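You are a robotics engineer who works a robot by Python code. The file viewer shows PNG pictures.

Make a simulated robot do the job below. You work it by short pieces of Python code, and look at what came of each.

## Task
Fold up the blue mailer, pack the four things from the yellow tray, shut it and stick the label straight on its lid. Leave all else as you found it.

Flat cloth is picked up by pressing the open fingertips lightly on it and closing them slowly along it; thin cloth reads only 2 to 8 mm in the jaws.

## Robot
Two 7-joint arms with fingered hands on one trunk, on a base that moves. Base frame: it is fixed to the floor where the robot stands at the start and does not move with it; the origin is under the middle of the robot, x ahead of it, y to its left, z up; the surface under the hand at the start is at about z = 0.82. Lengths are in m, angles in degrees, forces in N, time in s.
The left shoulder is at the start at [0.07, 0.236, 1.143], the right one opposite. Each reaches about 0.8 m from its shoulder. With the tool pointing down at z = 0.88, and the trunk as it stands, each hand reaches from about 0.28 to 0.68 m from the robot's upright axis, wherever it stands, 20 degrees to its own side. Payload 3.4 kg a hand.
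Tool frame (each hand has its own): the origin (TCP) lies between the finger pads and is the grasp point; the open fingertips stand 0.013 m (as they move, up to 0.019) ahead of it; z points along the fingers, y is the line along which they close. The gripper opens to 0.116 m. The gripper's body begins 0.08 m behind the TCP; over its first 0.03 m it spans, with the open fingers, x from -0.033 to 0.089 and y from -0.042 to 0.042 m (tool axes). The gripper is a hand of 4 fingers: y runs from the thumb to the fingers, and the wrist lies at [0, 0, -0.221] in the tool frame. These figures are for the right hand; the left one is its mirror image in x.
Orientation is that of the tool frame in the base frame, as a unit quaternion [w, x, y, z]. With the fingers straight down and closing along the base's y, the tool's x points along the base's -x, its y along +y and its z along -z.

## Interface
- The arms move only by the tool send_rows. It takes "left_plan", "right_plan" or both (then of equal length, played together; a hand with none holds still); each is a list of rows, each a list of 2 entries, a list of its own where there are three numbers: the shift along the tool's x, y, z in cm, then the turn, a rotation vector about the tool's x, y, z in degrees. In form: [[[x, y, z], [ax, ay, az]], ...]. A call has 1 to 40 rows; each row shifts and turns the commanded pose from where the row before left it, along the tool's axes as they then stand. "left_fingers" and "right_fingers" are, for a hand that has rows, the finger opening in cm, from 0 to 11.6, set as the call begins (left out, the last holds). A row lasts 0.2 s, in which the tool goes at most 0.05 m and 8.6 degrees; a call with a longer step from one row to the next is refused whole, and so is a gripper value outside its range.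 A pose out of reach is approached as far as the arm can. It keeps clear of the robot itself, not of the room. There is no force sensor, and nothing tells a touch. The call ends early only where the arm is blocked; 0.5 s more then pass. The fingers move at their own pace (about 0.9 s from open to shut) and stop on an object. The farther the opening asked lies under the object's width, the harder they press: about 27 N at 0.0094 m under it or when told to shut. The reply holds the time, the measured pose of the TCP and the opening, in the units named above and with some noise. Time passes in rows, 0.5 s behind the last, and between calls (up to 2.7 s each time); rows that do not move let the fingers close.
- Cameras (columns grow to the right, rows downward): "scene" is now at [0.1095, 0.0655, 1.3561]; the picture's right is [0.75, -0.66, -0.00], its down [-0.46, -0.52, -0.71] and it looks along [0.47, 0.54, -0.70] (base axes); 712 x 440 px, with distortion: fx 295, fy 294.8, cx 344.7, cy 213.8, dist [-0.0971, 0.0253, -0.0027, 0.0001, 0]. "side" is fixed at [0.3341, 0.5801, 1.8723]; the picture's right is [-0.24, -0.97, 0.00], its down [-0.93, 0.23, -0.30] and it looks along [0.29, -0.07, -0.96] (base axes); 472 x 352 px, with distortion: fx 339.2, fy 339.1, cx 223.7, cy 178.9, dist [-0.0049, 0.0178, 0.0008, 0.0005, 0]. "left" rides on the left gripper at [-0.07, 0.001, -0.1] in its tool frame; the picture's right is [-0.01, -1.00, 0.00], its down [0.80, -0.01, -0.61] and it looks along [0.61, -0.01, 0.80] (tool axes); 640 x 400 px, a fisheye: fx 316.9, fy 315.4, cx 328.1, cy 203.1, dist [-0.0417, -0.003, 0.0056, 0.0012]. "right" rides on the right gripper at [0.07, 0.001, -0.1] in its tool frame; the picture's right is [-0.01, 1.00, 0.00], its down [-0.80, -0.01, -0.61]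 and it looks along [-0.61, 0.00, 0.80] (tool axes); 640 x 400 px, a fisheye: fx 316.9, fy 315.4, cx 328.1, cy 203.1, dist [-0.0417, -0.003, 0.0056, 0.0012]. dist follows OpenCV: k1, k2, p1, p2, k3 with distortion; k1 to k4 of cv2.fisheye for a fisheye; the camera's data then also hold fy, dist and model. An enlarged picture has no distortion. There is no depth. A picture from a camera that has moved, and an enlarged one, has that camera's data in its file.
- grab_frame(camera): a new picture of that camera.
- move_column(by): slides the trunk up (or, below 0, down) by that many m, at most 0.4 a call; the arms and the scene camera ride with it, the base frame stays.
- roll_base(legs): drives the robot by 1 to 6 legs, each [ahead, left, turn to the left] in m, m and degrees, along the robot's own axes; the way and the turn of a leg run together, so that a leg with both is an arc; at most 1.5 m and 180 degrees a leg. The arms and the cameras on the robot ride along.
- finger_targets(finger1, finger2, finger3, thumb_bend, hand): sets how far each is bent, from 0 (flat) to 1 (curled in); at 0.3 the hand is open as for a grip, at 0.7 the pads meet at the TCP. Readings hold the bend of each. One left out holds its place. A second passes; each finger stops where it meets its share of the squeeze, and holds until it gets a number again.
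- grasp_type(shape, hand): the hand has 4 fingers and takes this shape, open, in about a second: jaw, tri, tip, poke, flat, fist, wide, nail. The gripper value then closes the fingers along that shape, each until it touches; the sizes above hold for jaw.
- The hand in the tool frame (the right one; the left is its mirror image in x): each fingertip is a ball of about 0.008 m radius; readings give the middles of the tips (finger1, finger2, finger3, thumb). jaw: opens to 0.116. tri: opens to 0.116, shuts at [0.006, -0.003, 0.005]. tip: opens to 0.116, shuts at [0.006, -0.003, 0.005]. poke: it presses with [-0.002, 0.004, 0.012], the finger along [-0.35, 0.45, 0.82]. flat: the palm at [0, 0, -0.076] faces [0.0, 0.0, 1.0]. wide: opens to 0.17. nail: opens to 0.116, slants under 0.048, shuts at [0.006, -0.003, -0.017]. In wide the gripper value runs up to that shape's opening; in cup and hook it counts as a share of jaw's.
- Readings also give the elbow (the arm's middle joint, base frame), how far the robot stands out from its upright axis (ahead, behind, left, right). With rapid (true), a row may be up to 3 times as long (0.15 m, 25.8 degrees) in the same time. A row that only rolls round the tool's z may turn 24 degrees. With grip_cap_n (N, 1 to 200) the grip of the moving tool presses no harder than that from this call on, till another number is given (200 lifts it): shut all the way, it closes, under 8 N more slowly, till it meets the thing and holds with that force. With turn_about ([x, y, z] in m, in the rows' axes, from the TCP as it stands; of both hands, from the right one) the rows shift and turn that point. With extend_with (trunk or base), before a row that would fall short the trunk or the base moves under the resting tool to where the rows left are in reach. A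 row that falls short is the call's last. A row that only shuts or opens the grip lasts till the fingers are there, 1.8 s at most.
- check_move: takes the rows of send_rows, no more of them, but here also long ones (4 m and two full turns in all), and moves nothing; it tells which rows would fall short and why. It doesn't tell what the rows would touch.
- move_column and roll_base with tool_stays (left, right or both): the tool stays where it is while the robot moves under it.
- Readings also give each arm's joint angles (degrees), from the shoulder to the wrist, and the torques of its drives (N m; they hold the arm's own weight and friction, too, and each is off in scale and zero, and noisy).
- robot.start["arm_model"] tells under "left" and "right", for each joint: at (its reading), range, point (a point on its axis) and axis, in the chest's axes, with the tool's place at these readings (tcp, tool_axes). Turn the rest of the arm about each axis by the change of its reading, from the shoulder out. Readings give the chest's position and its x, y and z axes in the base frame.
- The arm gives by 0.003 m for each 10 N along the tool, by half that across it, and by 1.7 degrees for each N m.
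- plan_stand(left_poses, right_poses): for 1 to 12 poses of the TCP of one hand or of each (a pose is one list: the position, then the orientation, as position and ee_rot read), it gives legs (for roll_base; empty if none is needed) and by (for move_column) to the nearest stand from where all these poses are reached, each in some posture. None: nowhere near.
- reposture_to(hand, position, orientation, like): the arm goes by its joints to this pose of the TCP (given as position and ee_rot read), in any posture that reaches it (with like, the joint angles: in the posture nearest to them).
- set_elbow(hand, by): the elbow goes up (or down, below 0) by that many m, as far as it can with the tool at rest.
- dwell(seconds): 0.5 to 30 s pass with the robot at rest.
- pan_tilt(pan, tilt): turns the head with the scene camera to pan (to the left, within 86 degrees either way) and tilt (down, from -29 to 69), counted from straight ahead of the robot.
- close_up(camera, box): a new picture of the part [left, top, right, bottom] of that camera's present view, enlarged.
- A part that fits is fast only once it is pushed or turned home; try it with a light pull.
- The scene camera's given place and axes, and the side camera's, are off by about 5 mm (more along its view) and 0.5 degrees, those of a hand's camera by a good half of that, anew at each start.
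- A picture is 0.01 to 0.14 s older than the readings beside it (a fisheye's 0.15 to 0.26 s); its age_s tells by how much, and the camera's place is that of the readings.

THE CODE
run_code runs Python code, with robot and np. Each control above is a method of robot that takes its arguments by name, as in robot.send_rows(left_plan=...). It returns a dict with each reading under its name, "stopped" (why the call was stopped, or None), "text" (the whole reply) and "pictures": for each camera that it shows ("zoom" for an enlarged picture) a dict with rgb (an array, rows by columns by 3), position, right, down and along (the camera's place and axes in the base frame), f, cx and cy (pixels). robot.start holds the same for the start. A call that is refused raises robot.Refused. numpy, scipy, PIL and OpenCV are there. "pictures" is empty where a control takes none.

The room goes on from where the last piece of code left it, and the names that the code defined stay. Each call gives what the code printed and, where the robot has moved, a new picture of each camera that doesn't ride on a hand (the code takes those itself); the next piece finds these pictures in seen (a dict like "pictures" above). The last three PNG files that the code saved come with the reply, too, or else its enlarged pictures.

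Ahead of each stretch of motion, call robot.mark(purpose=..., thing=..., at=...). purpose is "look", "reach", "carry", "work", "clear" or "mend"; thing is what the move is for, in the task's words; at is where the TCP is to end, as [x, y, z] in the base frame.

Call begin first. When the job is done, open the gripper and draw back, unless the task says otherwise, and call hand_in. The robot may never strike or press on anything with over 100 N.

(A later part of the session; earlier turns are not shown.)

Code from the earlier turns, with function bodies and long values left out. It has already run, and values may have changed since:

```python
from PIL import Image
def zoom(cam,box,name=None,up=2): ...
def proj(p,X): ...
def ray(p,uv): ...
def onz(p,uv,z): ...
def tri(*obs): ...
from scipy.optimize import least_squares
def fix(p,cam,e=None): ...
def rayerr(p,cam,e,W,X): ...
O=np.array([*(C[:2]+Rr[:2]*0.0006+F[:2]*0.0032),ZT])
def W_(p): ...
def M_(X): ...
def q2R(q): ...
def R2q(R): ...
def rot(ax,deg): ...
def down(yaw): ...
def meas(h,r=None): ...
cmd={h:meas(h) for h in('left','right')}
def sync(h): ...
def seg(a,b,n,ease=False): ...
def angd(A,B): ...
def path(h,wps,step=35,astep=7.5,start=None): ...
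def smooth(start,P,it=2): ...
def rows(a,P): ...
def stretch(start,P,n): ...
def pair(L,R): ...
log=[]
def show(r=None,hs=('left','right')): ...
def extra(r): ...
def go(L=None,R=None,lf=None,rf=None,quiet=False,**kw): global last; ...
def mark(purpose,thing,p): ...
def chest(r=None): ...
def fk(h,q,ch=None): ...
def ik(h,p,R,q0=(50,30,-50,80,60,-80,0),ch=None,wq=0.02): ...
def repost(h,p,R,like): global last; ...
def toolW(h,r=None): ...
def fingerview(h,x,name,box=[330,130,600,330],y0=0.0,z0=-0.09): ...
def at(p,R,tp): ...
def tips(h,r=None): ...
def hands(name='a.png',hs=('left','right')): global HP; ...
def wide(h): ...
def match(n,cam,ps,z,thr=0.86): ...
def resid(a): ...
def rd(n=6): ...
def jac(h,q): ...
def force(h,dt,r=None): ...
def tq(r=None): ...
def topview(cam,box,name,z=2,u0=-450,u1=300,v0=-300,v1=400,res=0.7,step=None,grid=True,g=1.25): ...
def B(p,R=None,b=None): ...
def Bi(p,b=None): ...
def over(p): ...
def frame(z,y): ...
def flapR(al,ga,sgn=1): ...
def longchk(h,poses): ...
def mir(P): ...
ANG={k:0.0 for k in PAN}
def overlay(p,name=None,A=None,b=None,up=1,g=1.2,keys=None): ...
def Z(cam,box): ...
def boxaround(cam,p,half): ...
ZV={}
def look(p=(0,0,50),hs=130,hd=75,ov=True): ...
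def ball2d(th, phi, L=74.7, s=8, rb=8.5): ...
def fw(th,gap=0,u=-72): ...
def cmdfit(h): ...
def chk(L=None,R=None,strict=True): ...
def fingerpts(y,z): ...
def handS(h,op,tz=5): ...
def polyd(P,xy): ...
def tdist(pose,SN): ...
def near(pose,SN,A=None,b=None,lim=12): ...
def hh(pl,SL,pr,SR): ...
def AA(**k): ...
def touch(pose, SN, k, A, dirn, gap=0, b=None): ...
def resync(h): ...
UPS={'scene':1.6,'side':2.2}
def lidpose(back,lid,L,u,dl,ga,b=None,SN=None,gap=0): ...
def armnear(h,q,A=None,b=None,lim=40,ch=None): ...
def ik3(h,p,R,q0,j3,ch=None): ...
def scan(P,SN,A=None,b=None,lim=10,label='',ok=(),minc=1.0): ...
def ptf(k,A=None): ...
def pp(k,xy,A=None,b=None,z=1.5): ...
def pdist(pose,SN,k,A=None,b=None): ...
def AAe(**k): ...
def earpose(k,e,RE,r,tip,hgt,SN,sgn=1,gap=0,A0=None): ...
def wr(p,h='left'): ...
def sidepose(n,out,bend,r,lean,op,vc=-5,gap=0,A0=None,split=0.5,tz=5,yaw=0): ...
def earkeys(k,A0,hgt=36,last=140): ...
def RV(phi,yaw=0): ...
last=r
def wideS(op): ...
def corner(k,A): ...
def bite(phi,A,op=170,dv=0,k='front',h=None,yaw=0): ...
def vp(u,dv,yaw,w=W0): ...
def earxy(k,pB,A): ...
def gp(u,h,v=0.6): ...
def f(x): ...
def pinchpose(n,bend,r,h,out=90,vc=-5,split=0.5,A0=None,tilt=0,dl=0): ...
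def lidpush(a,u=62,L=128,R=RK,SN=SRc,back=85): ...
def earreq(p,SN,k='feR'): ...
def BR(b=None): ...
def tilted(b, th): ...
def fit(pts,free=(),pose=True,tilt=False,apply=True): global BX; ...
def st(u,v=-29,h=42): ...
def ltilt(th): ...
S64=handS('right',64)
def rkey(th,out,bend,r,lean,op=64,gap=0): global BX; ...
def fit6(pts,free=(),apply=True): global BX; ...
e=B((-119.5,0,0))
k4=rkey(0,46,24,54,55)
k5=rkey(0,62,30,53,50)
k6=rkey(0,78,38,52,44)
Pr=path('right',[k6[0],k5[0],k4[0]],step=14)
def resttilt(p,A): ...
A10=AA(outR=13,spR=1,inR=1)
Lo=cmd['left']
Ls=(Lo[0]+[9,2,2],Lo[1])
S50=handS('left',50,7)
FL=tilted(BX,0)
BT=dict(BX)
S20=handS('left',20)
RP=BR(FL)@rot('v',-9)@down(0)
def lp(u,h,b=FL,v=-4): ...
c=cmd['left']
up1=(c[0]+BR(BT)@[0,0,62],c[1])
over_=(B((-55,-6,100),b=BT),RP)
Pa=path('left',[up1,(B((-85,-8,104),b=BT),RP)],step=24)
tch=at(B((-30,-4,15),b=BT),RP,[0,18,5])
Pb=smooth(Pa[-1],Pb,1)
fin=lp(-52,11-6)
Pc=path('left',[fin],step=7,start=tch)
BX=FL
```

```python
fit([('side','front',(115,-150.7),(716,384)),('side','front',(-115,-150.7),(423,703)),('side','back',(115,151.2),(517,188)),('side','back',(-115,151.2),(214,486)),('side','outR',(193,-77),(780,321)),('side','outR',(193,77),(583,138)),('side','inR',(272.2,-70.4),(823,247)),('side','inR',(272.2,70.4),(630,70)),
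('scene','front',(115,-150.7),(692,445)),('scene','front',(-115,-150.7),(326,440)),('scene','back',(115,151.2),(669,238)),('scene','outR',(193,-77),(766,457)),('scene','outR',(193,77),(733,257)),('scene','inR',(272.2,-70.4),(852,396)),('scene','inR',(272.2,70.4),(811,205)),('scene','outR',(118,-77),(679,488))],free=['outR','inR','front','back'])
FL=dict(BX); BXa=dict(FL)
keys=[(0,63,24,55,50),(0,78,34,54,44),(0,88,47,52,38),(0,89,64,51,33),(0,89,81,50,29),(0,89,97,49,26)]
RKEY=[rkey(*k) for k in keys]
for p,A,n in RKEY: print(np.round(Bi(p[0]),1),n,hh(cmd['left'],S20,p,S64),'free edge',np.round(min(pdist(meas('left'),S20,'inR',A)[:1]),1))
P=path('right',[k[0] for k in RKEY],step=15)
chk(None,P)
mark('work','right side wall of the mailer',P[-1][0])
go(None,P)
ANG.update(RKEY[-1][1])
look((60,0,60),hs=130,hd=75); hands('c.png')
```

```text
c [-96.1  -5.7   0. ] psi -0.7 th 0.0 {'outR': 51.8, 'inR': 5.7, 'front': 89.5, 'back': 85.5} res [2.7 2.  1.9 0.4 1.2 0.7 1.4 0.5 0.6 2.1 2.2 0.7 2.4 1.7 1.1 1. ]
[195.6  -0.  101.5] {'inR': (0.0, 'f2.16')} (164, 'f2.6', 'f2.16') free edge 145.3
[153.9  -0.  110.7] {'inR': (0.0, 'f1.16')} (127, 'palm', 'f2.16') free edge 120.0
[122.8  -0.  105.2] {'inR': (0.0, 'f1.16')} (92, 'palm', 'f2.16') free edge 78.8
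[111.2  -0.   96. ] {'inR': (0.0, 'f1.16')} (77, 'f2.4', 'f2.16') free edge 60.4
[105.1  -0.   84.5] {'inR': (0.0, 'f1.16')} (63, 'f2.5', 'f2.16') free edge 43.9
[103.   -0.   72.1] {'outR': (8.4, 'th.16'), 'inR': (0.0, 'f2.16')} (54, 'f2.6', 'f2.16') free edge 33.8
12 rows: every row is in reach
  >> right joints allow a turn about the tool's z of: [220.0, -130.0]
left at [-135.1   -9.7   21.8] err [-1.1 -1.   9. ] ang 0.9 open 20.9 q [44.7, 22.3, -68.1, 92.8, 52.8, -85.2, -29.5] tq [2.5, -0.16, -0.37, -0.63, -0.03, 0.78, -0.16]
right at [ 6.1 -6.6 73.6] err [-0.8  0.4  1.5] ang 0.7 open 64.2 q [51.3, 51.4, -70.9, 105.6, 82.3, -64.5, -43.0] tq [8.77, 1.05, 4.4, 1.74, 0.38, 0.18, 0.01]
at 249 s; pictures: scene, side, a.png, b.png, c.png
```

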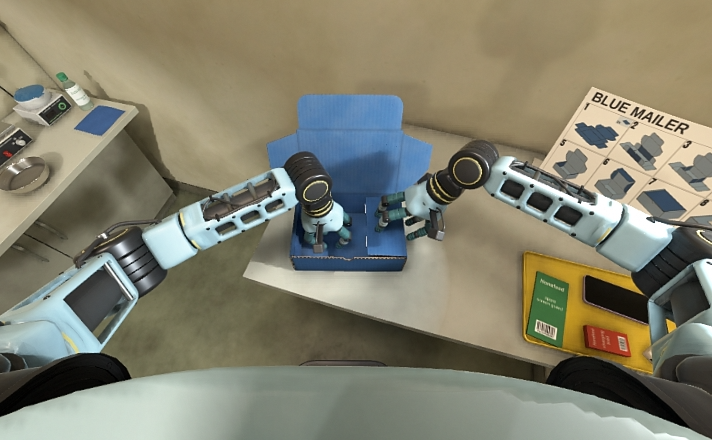

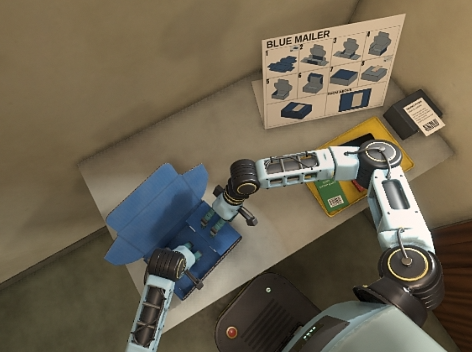

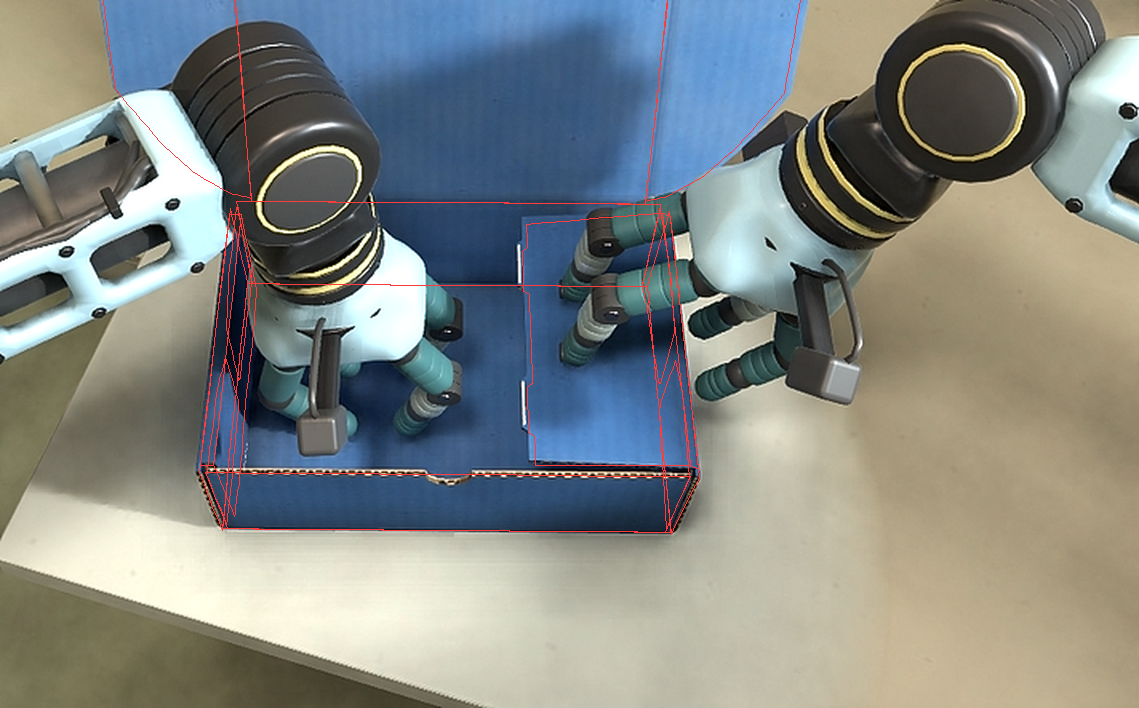

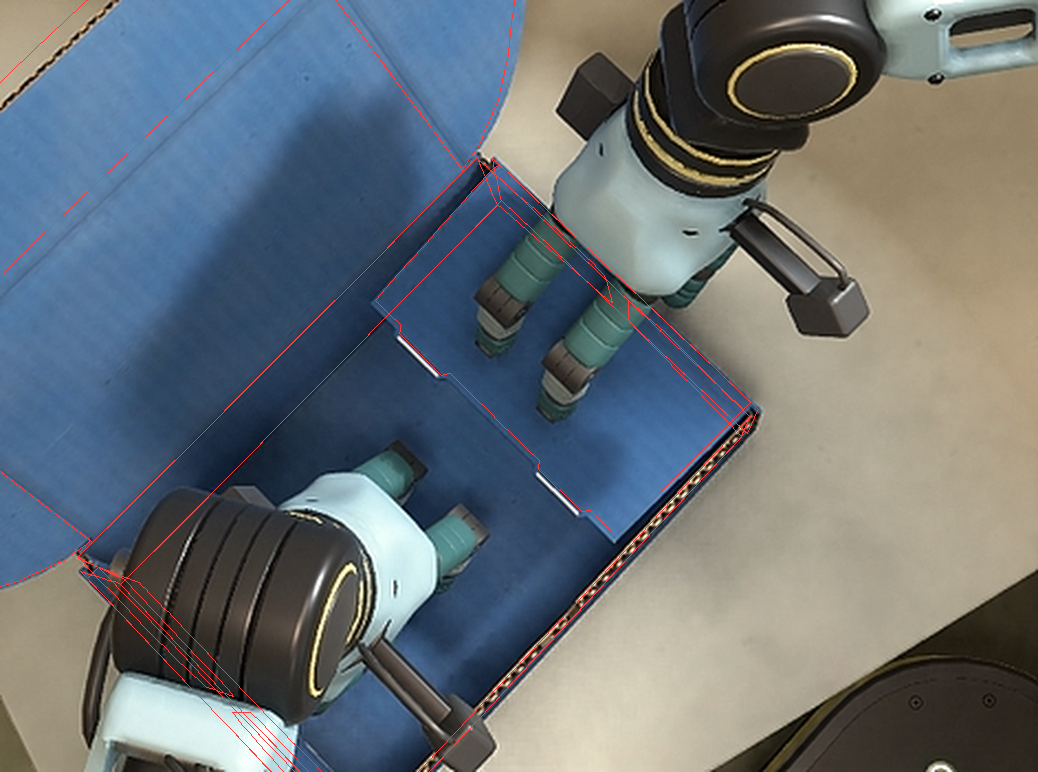

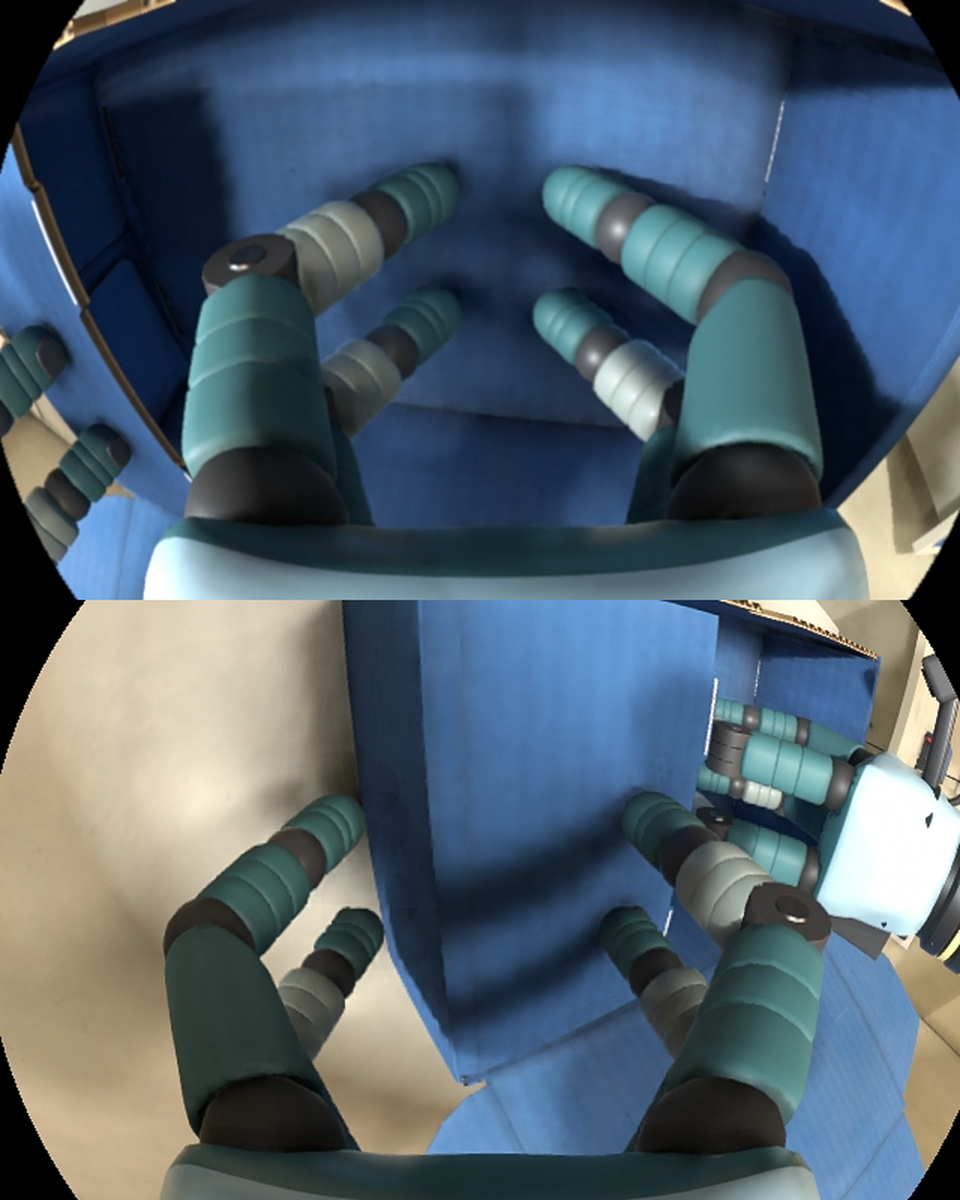

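```python
offR=np.array([1.0,-0.5,-1.0])
steps=[]
for b,r,h in((114,46,43),(134,45,35),(152,44,29)):
    p,op,lean,A=pinchpose('R',b,r,h,vc=0,out=88)
    print(b,np.round(Bi(p[0]),1),'op %.1f lean %.1f'%(op,lean),near(p,handS('right',op),A,lim=12),hh(cmd['left'],S20,p,handS('right',op))[0])
    steps.append(((p[0]+offR+BR()@[1,0,0],p[1]),op+2))
mark('work','inner wall of the mailer (right)',steps[-1][0][0])
for p,op in steps:
    go(None,path('right',[p],step=6,astep=5),rf=op,quiet=True)
    print(np.round(meas('right')[0]-p[0],1),round(last['right_opening']*1000,1),round(op,1))
show(); print([np.round(Bi(x),1) for x in tips('right')])
hands('c.png'); p=zoom('scene',boxaround('scene',B((100,0,40)),55),'b.png',up=1)
p=zoom('left',(10,60,170,300),'a.png',up=1)
```

```text
114 [101.2  -0.   62.5] op 49.9 lean 24.7 {'feR': (2.5, 'th.16'), 'beR': (2.4, 'f3.16'), 'outR': (-0.0, 'f3.16'), 'inR': (-0.0, 'f1.16')} 53
134 [103.6  -0.   50.8] op 41.3 lean 20.4 {'feR': (2.2, 'th.16'), 'beR': (2.1, 'f3.16'), 'outR': (-0.0, 'f3.16'), 'inR': (0.0, 'f1.16')} 56
152 [107.9   0.   42.3] op 30.6 lean 18.4 {'feR': (2.0, 'th.16'), 'beR': (1.9, 'f3.16'), 'outR': (-0.0, 'f3.16'), 'inR': (0.0, 'f1.16')} 61
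  >> right joints allow a turn about the tool's z of: [250.0, -130.0]
[-1.2  0.6  2.6] 47.0 51.9
  >> right joints allow a turn about the tool's z of: [250.0, -130.0]
[-0.1  1.3  3.3] 39.7 43.3
  >> right joints allow a turn about the tool's z of: [250.0, -130.0]
[-0.7  0.2  2.4] 32.8 32.6
left at [-134.9   -9.7   22.1] err [-0.8 -1.   9.3] ang 0.6 open 20.1 q [44.7, 22.2, -68.1, 92.7, 53.0, -85.3, -29.6] tq [2.22, 0.63, -0.63, -0.12, -0.3, 0.47, -0.07]
right at [13.1 -7.4 43.7] err [-0.7  0.2  2.4] ang 0.3 open 32.8 q [51.9, 47.7, -74.7, 103.6, 73.9, -67.6, -38.5] tq [8.09, 1.1, 4.26, 1.71, 0.4, 0.11, 0.02]
[array([ 87.3, -19. ,  47.8]), array([88.2, 18.3, 47.8]), array([126.2,  20. ,  34.7]), array([127.1, -18.4,  34.4])]
at 252 s; pictures: scene, side, c.png, b.png, a.png
```

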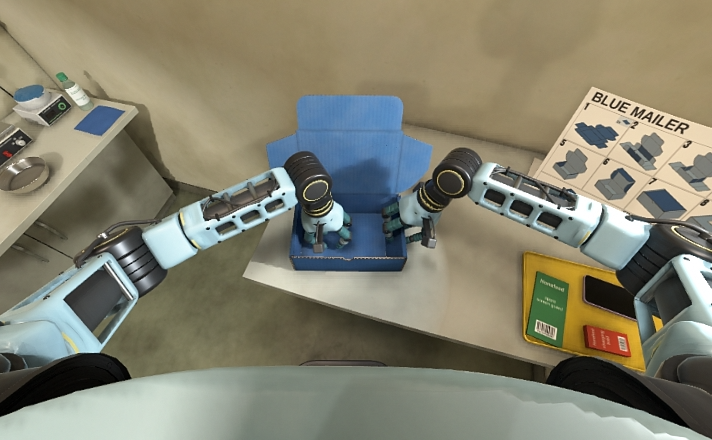

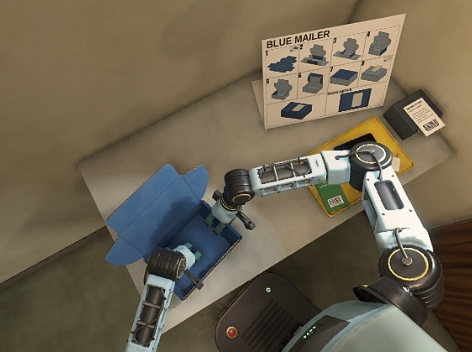

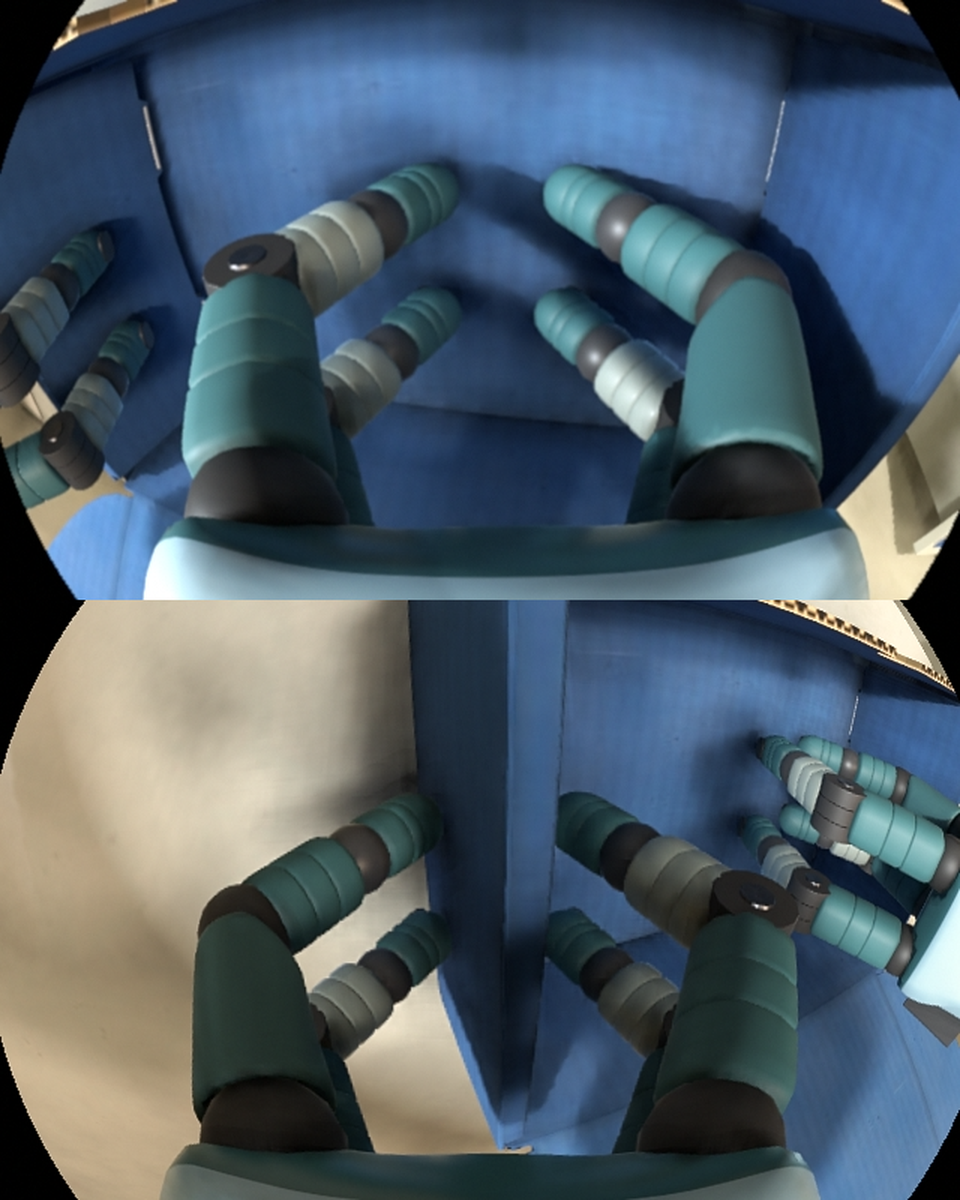

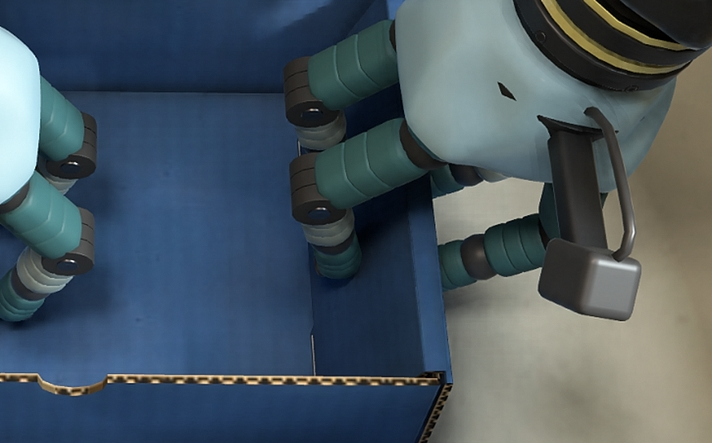

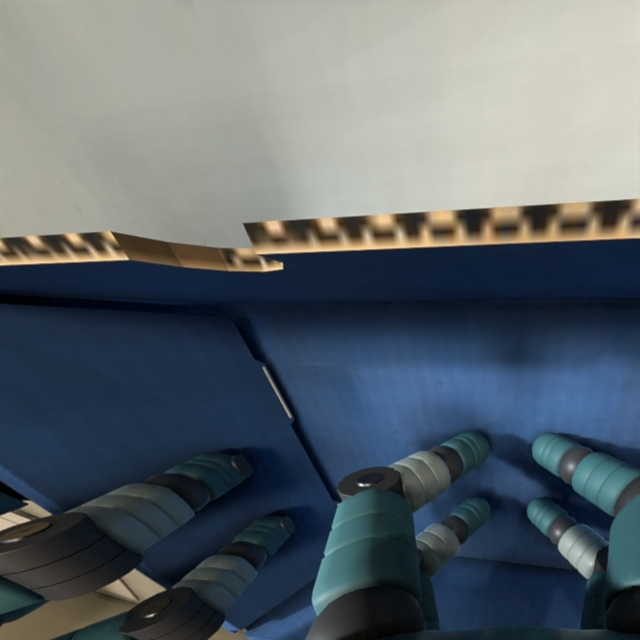

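```python
g=cmd['right']; t=(g[0]+BR()@[7.2,0,1.5],g[1])
go(None,path('right',[t],step=2.6),rf=0,grip_cap_n=7.5,quiet=True)
go(None,[t]*3,rf=0,grip_cap_n=200)
print([np.round(Bi(x),1) for x in tips('right')])
pl=robot.grab_frame(camera='left')['pictures']['left']; uvL=proj(pl,W_(B((111.5,-40,3)))); print(uvL)
zoom('left',(uvL[0]-26,uvL[1]-32,uvL[0]+26,uvL[1]+32),'a.png',up=1)
p=zoom('scene',boxaround('scene',B((100,0,40)),55),'b.png',up=1)
```

```text
>> right joints allow a turn about the tool's z of: [250.0, -130.0]
  >> right joints allow a turn about the tool's z of: [250.0, -130.0]
left at [-134.6   -9.8   22.2] err [-0.6 -1.   9.4] ang 0.6 open 19.7 q [44.7, 22.3, -68.1, 92.9, 53.0, -85.4, -29.5] tq [2.57, -0.26, -0.63, -1.24, -0.28, 0.66, -0.16]
right at [19.5 -8.7 42.4] err [-1.5 -1.  -0.4] ang 0.1 open 19.8 q [51.7, 48.7, -74.6, 103.8, 74.0, -67.6, -39.0] tq [11.61, 0.71, 6.67, 2.48, 0.62, 0.45, -0.1]
[array([105.3, -20.3,  45. ]), array([105.8,  17.7,  44.3]), array([125.2,  17.5,  37. ]), array([124.7, -19.4,  38.5])]
[ 78.4047 105.2514]
at 254 s; pictures: scene, side, a.png, b.png
```

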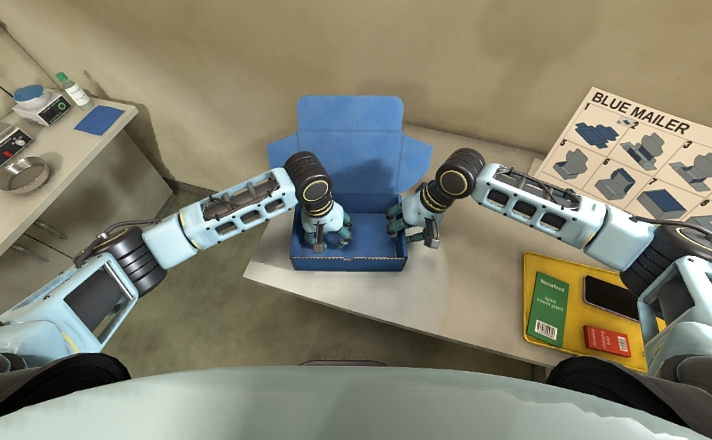

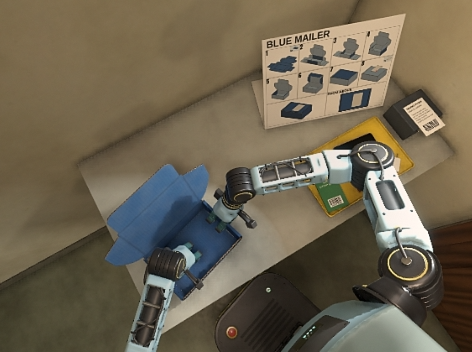

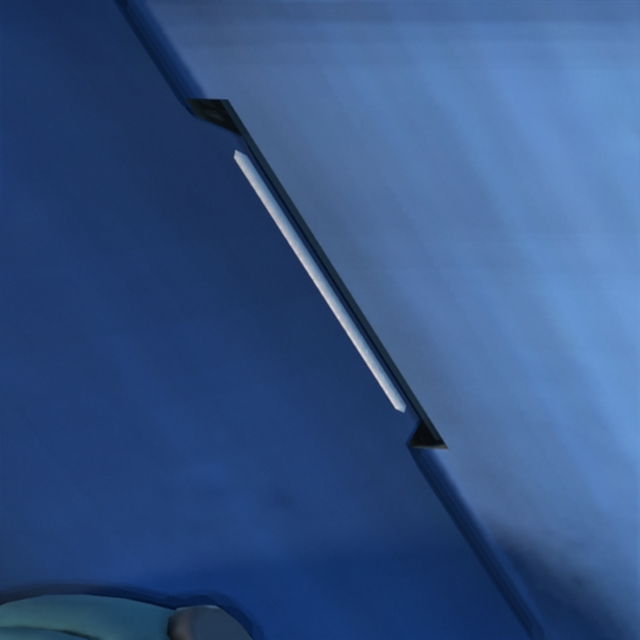

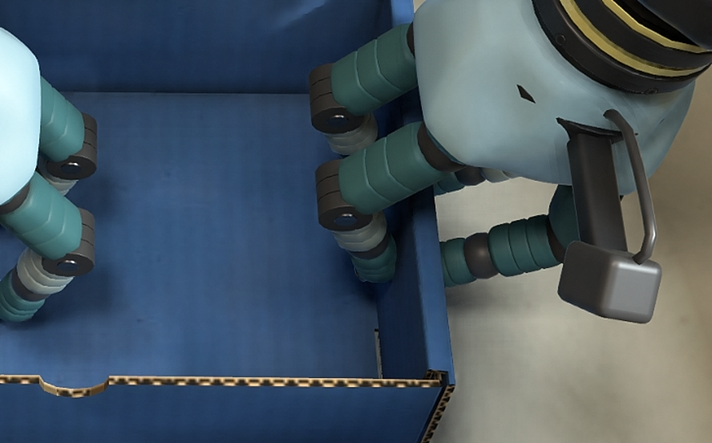

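```python
g=cmd['right']; mid=g[0]+g[1]@[0,0,1]
R2=BR()@rot('v',4)@down(180); t=at(mid+[0,0,-8],R2,[0,0,1]); t2=(t[0]+[0,0,-6],R2)
P=path('right',[t],step=3,astep=3.7)+path('right',[t2],step=3,start=t)+[t2]
chk(None,P)
go(None,P)
zoom('left',(uvL[0]-26,uvL[1]-32,uvL[0]+26,uvL[1]+32),'b.png',up=1)
m=meas('right')[0]; t3=(np.array([t2[0][0],t2[0][1],m[2]+0.3]),R2)
go(None,path('right',[t3],step=6),quiet=True)
mark('clear','right wall of the mailer',t3[0])
go(None,[t3,t3],rf=44)
print([np.round(Bi(x),1) for x in tips('right')])
zoom('left',(uvL[0]-26,uvL[1]-32,uvL[0]+26,uvL[1]+32),'a.png',up=1)
p=zoom('scene',boxaround('scene',B((20,0,40)),90),'c.png',up=1)
```

```text
7 rows: every row is in reach
  >> right joints allow a turn about the tool's z of: [250.0, -140.0]
left at [-135.1  -10.2   21.9] err [-1.1 -1.4  9.1] ang 0.7 open 20.5 q [44.7, 22.2, -68.1, 92.4, 52.9, -85.0, -29.8] tq [2.1, -0.45, -1.03, -0.06, 0.46, -0.03, -0.09]
right at [18.3 -8.2 39.9] err [-2.5 -0.6 11.1] ang 0.7 open 19.9 q [56.4, 40.6, -79.2, 101.8, 65.0, -79.8, -29.5] tq [2.8, 0.74, -1.04, -1.42, -0.02, 0.35, -0.01]
  >> right joints allow a turn about the tool's z of: [250.0, -140.0]
  >> right joints allow a turn about the tool's z of: [250.0, -140.0]
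left at [-134.4   -9.7   22.1] err [-0.4 -0.9  9.3] ang 0.7 open 20.5 q [44.7, 22.3, -68.1, 92.9, 52.8, -85.2, -29.5] tq [2.01, 1.19, -0.45, -0.41, -0.2, 0.35, -0.11]
right at [20.8 -6.3 41.9] err [0.  1.4 1.7] ang 0.5 open 43.3 q [56.6, 40.8, -79.0, 102.2, 65.3, -80.2, -29.5] tq [10.11, 0.86, 5.06, 1.59, 0.25, 0.06, -0.04]
[array([ 88. , -19. ,  40.2]), array([87.6, 20.3, 39.7]), array([146.9,  19.6,  34.5]), array([146.9, -17.1,  35.2])]
at 259 s; pictures: scene, side, b.png, a.png, c.png
```

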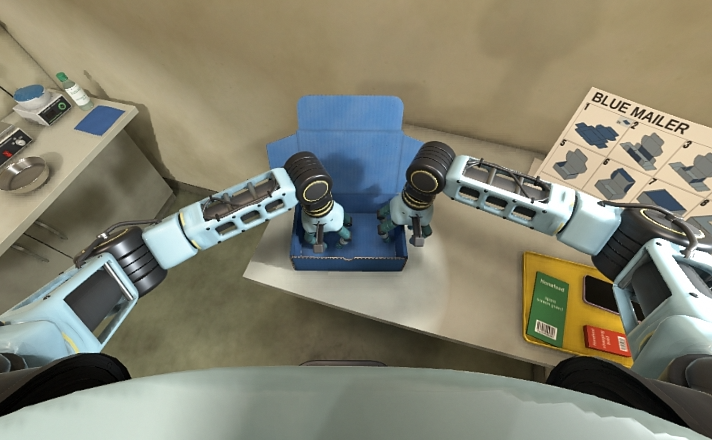

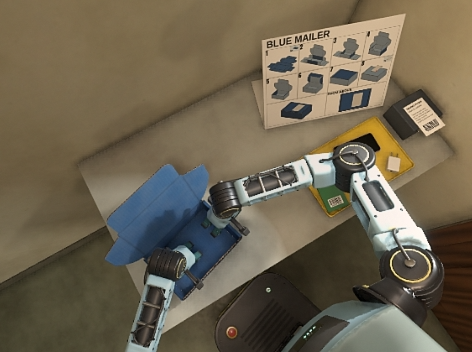

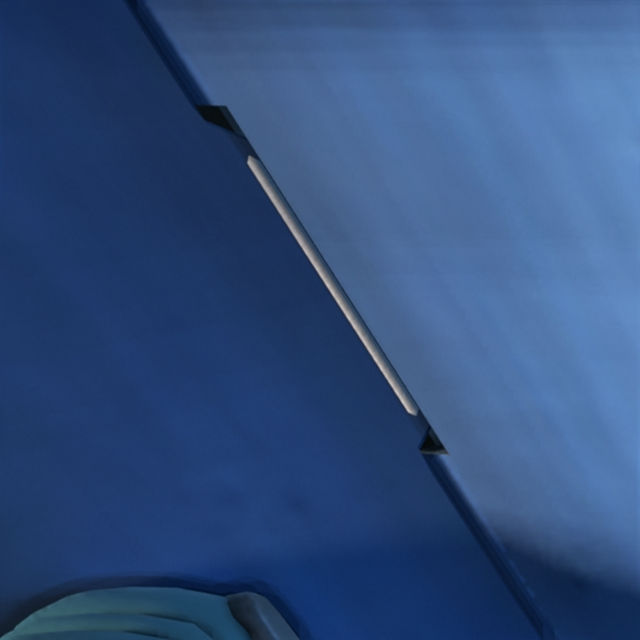

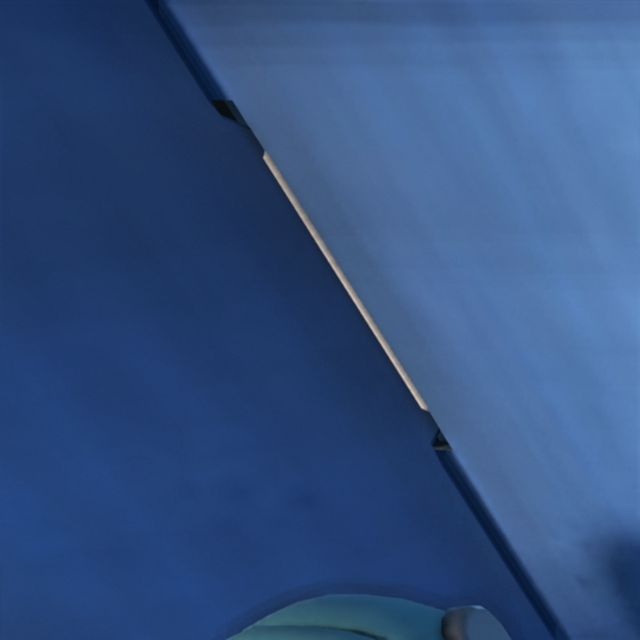

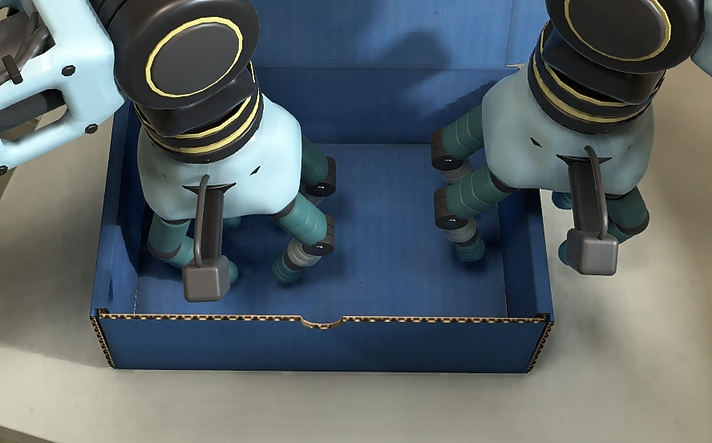

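```python
ANG.update(outR=90,spR=90,inR=90,feR=90,beR=90)
p=zoom('side',(255,5,410,135),'a.png',up=2)
p=zoom('side',(285,85,455,225),'b.png',up=2)
p=zoom('scene',(510,235,690,385),'c.png',up=2)
```

```text
at 259 s; pictures: a.png, b.png, c.png
```

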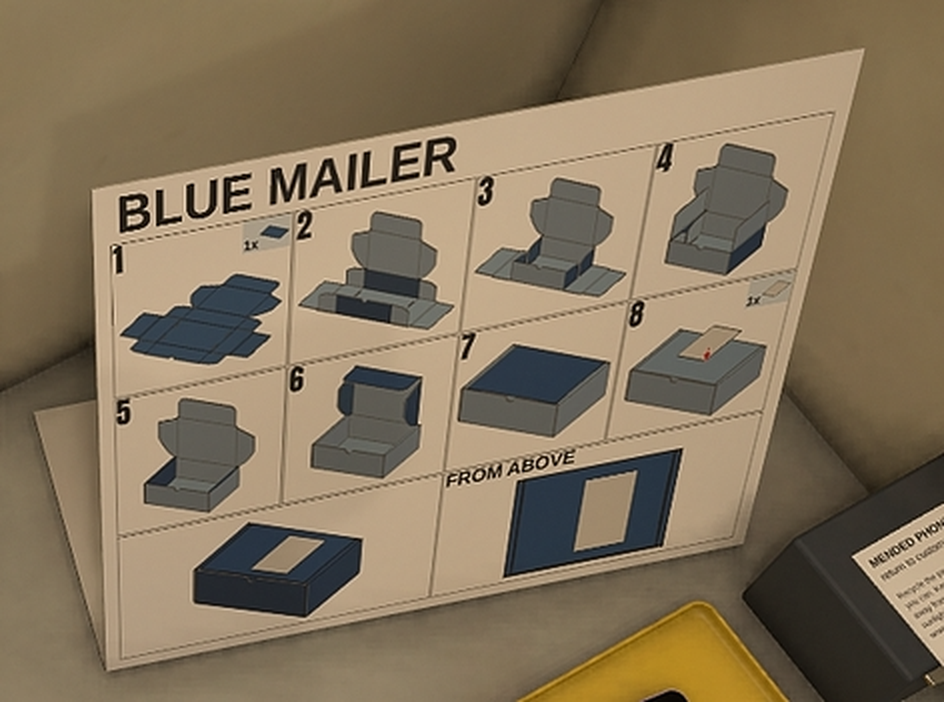

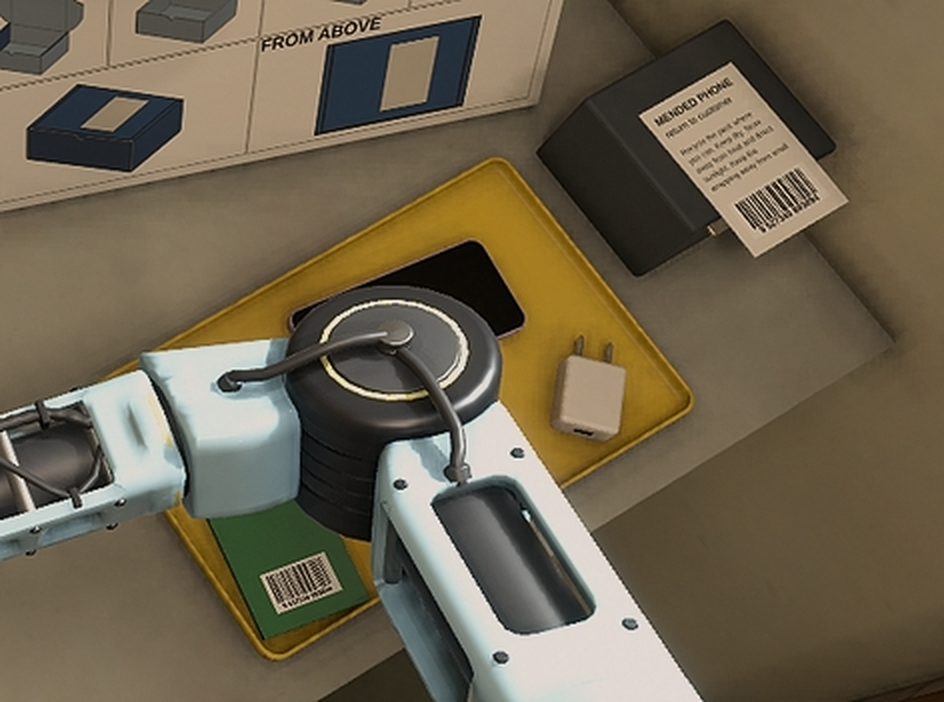

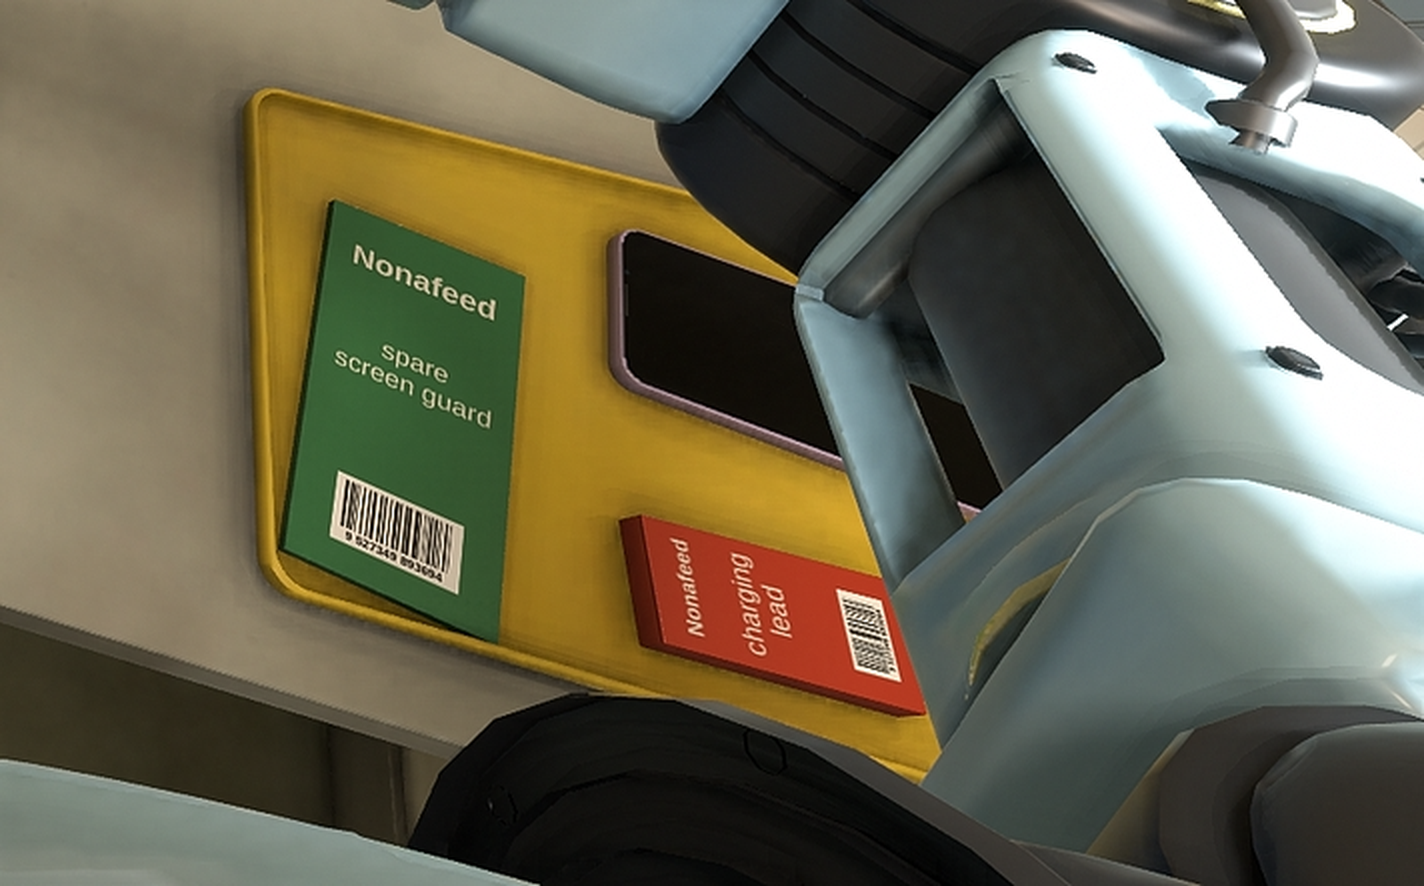

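```python
print([ (r['time_s'],list(r['pictures'].keys())) for r in log[-3:]])
sc=Z('scene',(510,235,690,385)); sd=Z('side',(285,85,455,225))
def T2(a,b): 
    X,e=tri((sc,(np.array(a)+.5)/2-.5),(sd,(np.array(b)+.5)/2-.5)); return np.round(M_(X),1),round(e[0]*1000,1)
print('pack near-left',T2((281,549),(263,640)))
print('barcode corners',T2((330,537),(277,613)),T2((459,594),(343,585)),T2((464,526),(325,552)),T2((338,472),(260,577)))
print('tray corner',T2((275,590),(274,659)))
def onM(p,uv,w): return np.round(M_(onz(p,(np.array(uv)+.5)/2-.5,O[2]+w/1000)),1)
print('pack far',onM(sc,(334,201),8),onM(sc,(525,277),8),'near right',onM(sc,(498,642),12))
print('phone',onM(sd,(480,238),11),onM(sd,(528,332),11),onM(sc,(622,228),11),onM(sc,(624,378),11))
print('red',onM(sc,(640,516),20),onM(sc,(661,648),20),onM(sc,(926,713),20))
print('charger',[onM(sd,q,25) for q in((567,355),(628,367),(617,428),(555,415))])
def downM(yaw): return down(yaw)
for nm,p,yw in(('phone',(497,-169,10),67),('pack',(330,-181,10),150),('red',(436,-254,15),67),('charger',(532,-281,15),150),('charger2',(532,-281,15),-30),('box',(-96,-6,15),90)):
    P=path('right',[(cmd['right'][0]+[0,0,120],cmd['right'][1]),(np.array(p)+[0,0,130],down(yw)),(np.array(p,float),down(yw))],step=60,astep=15)
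    print(nm,end=' '); chk(None,P,strict=False)
```

```text
[(256.1, []), (257.5, []), (259.3, [])]
pack near-left (array([ 267.8, -228. ,    9. ]), 0.2)
barcode corners (array([ 287.2, -223.9,    9.3]), 0.1) (array([ 331.2, -243.4,    4.5]), 0.7) (array([ 337.1, -221.3,   12.5]), 0.8) (array([ 296.9, -201.6,   12.4]), 0.4)
tray corner (array([ 265.7, -241. ,    0.7]), 0.4)
pack far [337.4 -92.6   8. ] [ 403.5 -125.3    8. ] near right [ 333.  -259.7   12. ]
phone [ 581.5 -166.9   11. ] [ 547.8 -229.3   11. ] [ 449.9 -105.8   11. ] [ 422.5 -166.6   11. ]
red [ 397.4 -218.8   20. ] [ 384.2 -262.6   20. ] [ 466.6 -283.3   20. ]
charger [array([ 542.9, -255.6,   25. ]), array([ 562.7, -289. ,   25. ]), array([ 523.4, -307.3,   25. ]), array([ 503.9, -273.5,   25. ])]
phone 14 rows: every row is in reach
pack 11 rows: every row is in reach
red 14 rows: every row is in reach
charger 15 rows: every row is in reach
charger2 16 rows: right hand would fall short: row 9, 10, 11, 12, 13, 14, 15, 16 (row 9: joint 7 at its end (1 is at the shoulder); short by 0.003 m and 1.0 degrees; another posture of the arm reaches the last pose; with extend_with the robot looks for a place from which the rows are in reach)
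box 11 rows: right hand would fall short: row 7, 8, 9, 10, 11 (row 7: the arm would meet the other arm; short by 0.009 m and 7.0 degrees; the last pose is in reach with the trunk moved by -0.2 m; with extend_with the robot looks for a place from which the rows are in reach)
at 259 s; pictures: scene, side, 683_zoom.png, 684_zoom.png
```

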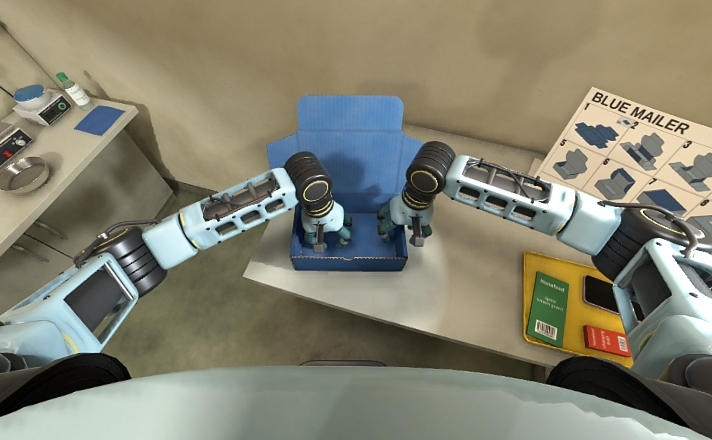

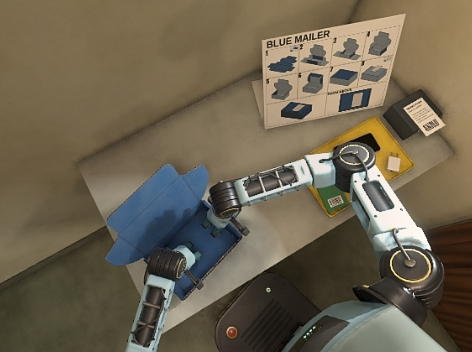

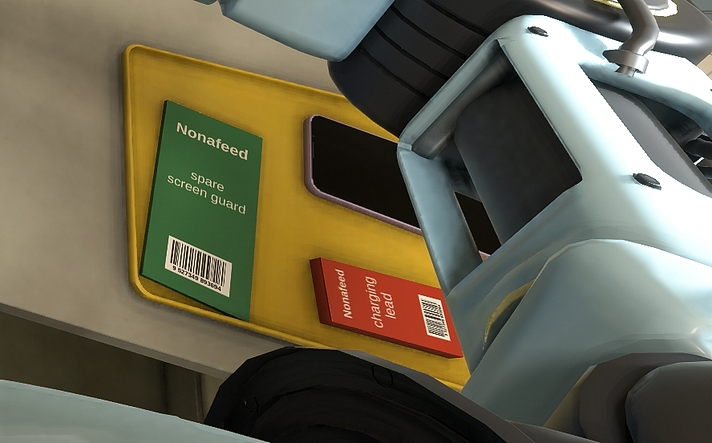

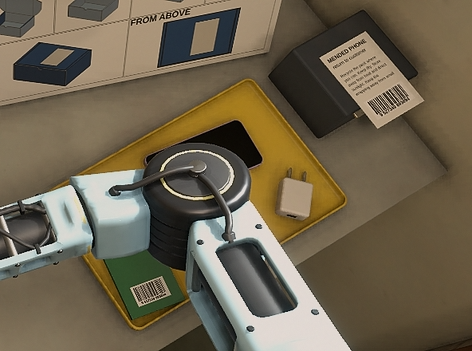

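```python
cl=cmd['left']; cr=cmd['right']
Lpk=(np.array([-335,-70,150.]),rot('v',-30)@down(0))
PL=path('left',[(cl[0]+[0,0,30],cl[1],20),(cl[0]+[-8,0,105],cl[1]),(np.array([-230,-40,150.]),rot('v',-20)@down(0)),Lpk],step=38); PL=PL[:3]+smooth(PL[2],PL[3:],1)
scan(PL[1:],S20,ANG,label='left')
hov=(np.array([499,-168,120.]),down(65.5))
PR0=path('right',[(cr[0]+[3,0,78],cr[1])],step=27); scan(PR0,handS('right',44),ANG,label='right up')
PR1=path('right',[(np.array([150,-50,150.]),down(160)),(np.array([380,-140,150.]),down(95)),hov],step=42,astep=8.4,start=PR0[-1]); PR1=smooth(PR0[-1],PR1,1)
scan(PR1,handS('right',92),ANG,label='right')
chk(PL,PR0+PR1)
mark('reach','phone',[499,-168,12])
go(PL[:3],PR0,quiet=True)
go(PL[3:]+[PL[-1]]*(len(PR1)-len(PL)+3),PR1,rf=92)
resync('right'); resync('left')
hands('c.png',hs=('right',))
sd=Z('side',(285,85,455,225)); Image.fromarray(sd['rgb']).resize((944,702),Image.LANCZOS).save('a.png')
sc=Z('scene',(510,235,700,395)); Image.fromarray(sc['rgb']).resize((1424,886),Image.LANCZOS).save('b.png')
```

```text
left {}
right up {}
right {}
19 rows: every row is in reach
  >> left joints allow a turn about the tool's z of: [150.0, -230.0]
  >> right joints allow a turn about the tool's z of: [210.0, -140.0]
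  >> left joints allow a turn about the tool's z of: [110.0, -230.0]
  >> right joints allow a turn about the tool's z of: [160.0, -180.0]
left at [-335.3  -71.4  149.4] err [-0.3 -1.4 -0.6] ang 0.3 open 20.9 q [21.1, 81.6, -34.8, 124.3, 100.8, -65.7, -57.3] tq [6.17, 5.78, 6.38, 1.45, 0.23, 0.23, -0.08]
right at [ 500.1 -166.6  119.3] err [ 1.1  1.4 -0.7] ang 0.5 open 91.0 q [55.5, 109.6, -82.2, 94.6, 100.1, -64.8, 7.7] tq [1.92, 6.35, 5.43, -1.66, 0.15, -0.07, 0.03]
at 266 s; pictures: scene, side, c.png, a.png, b.png
```

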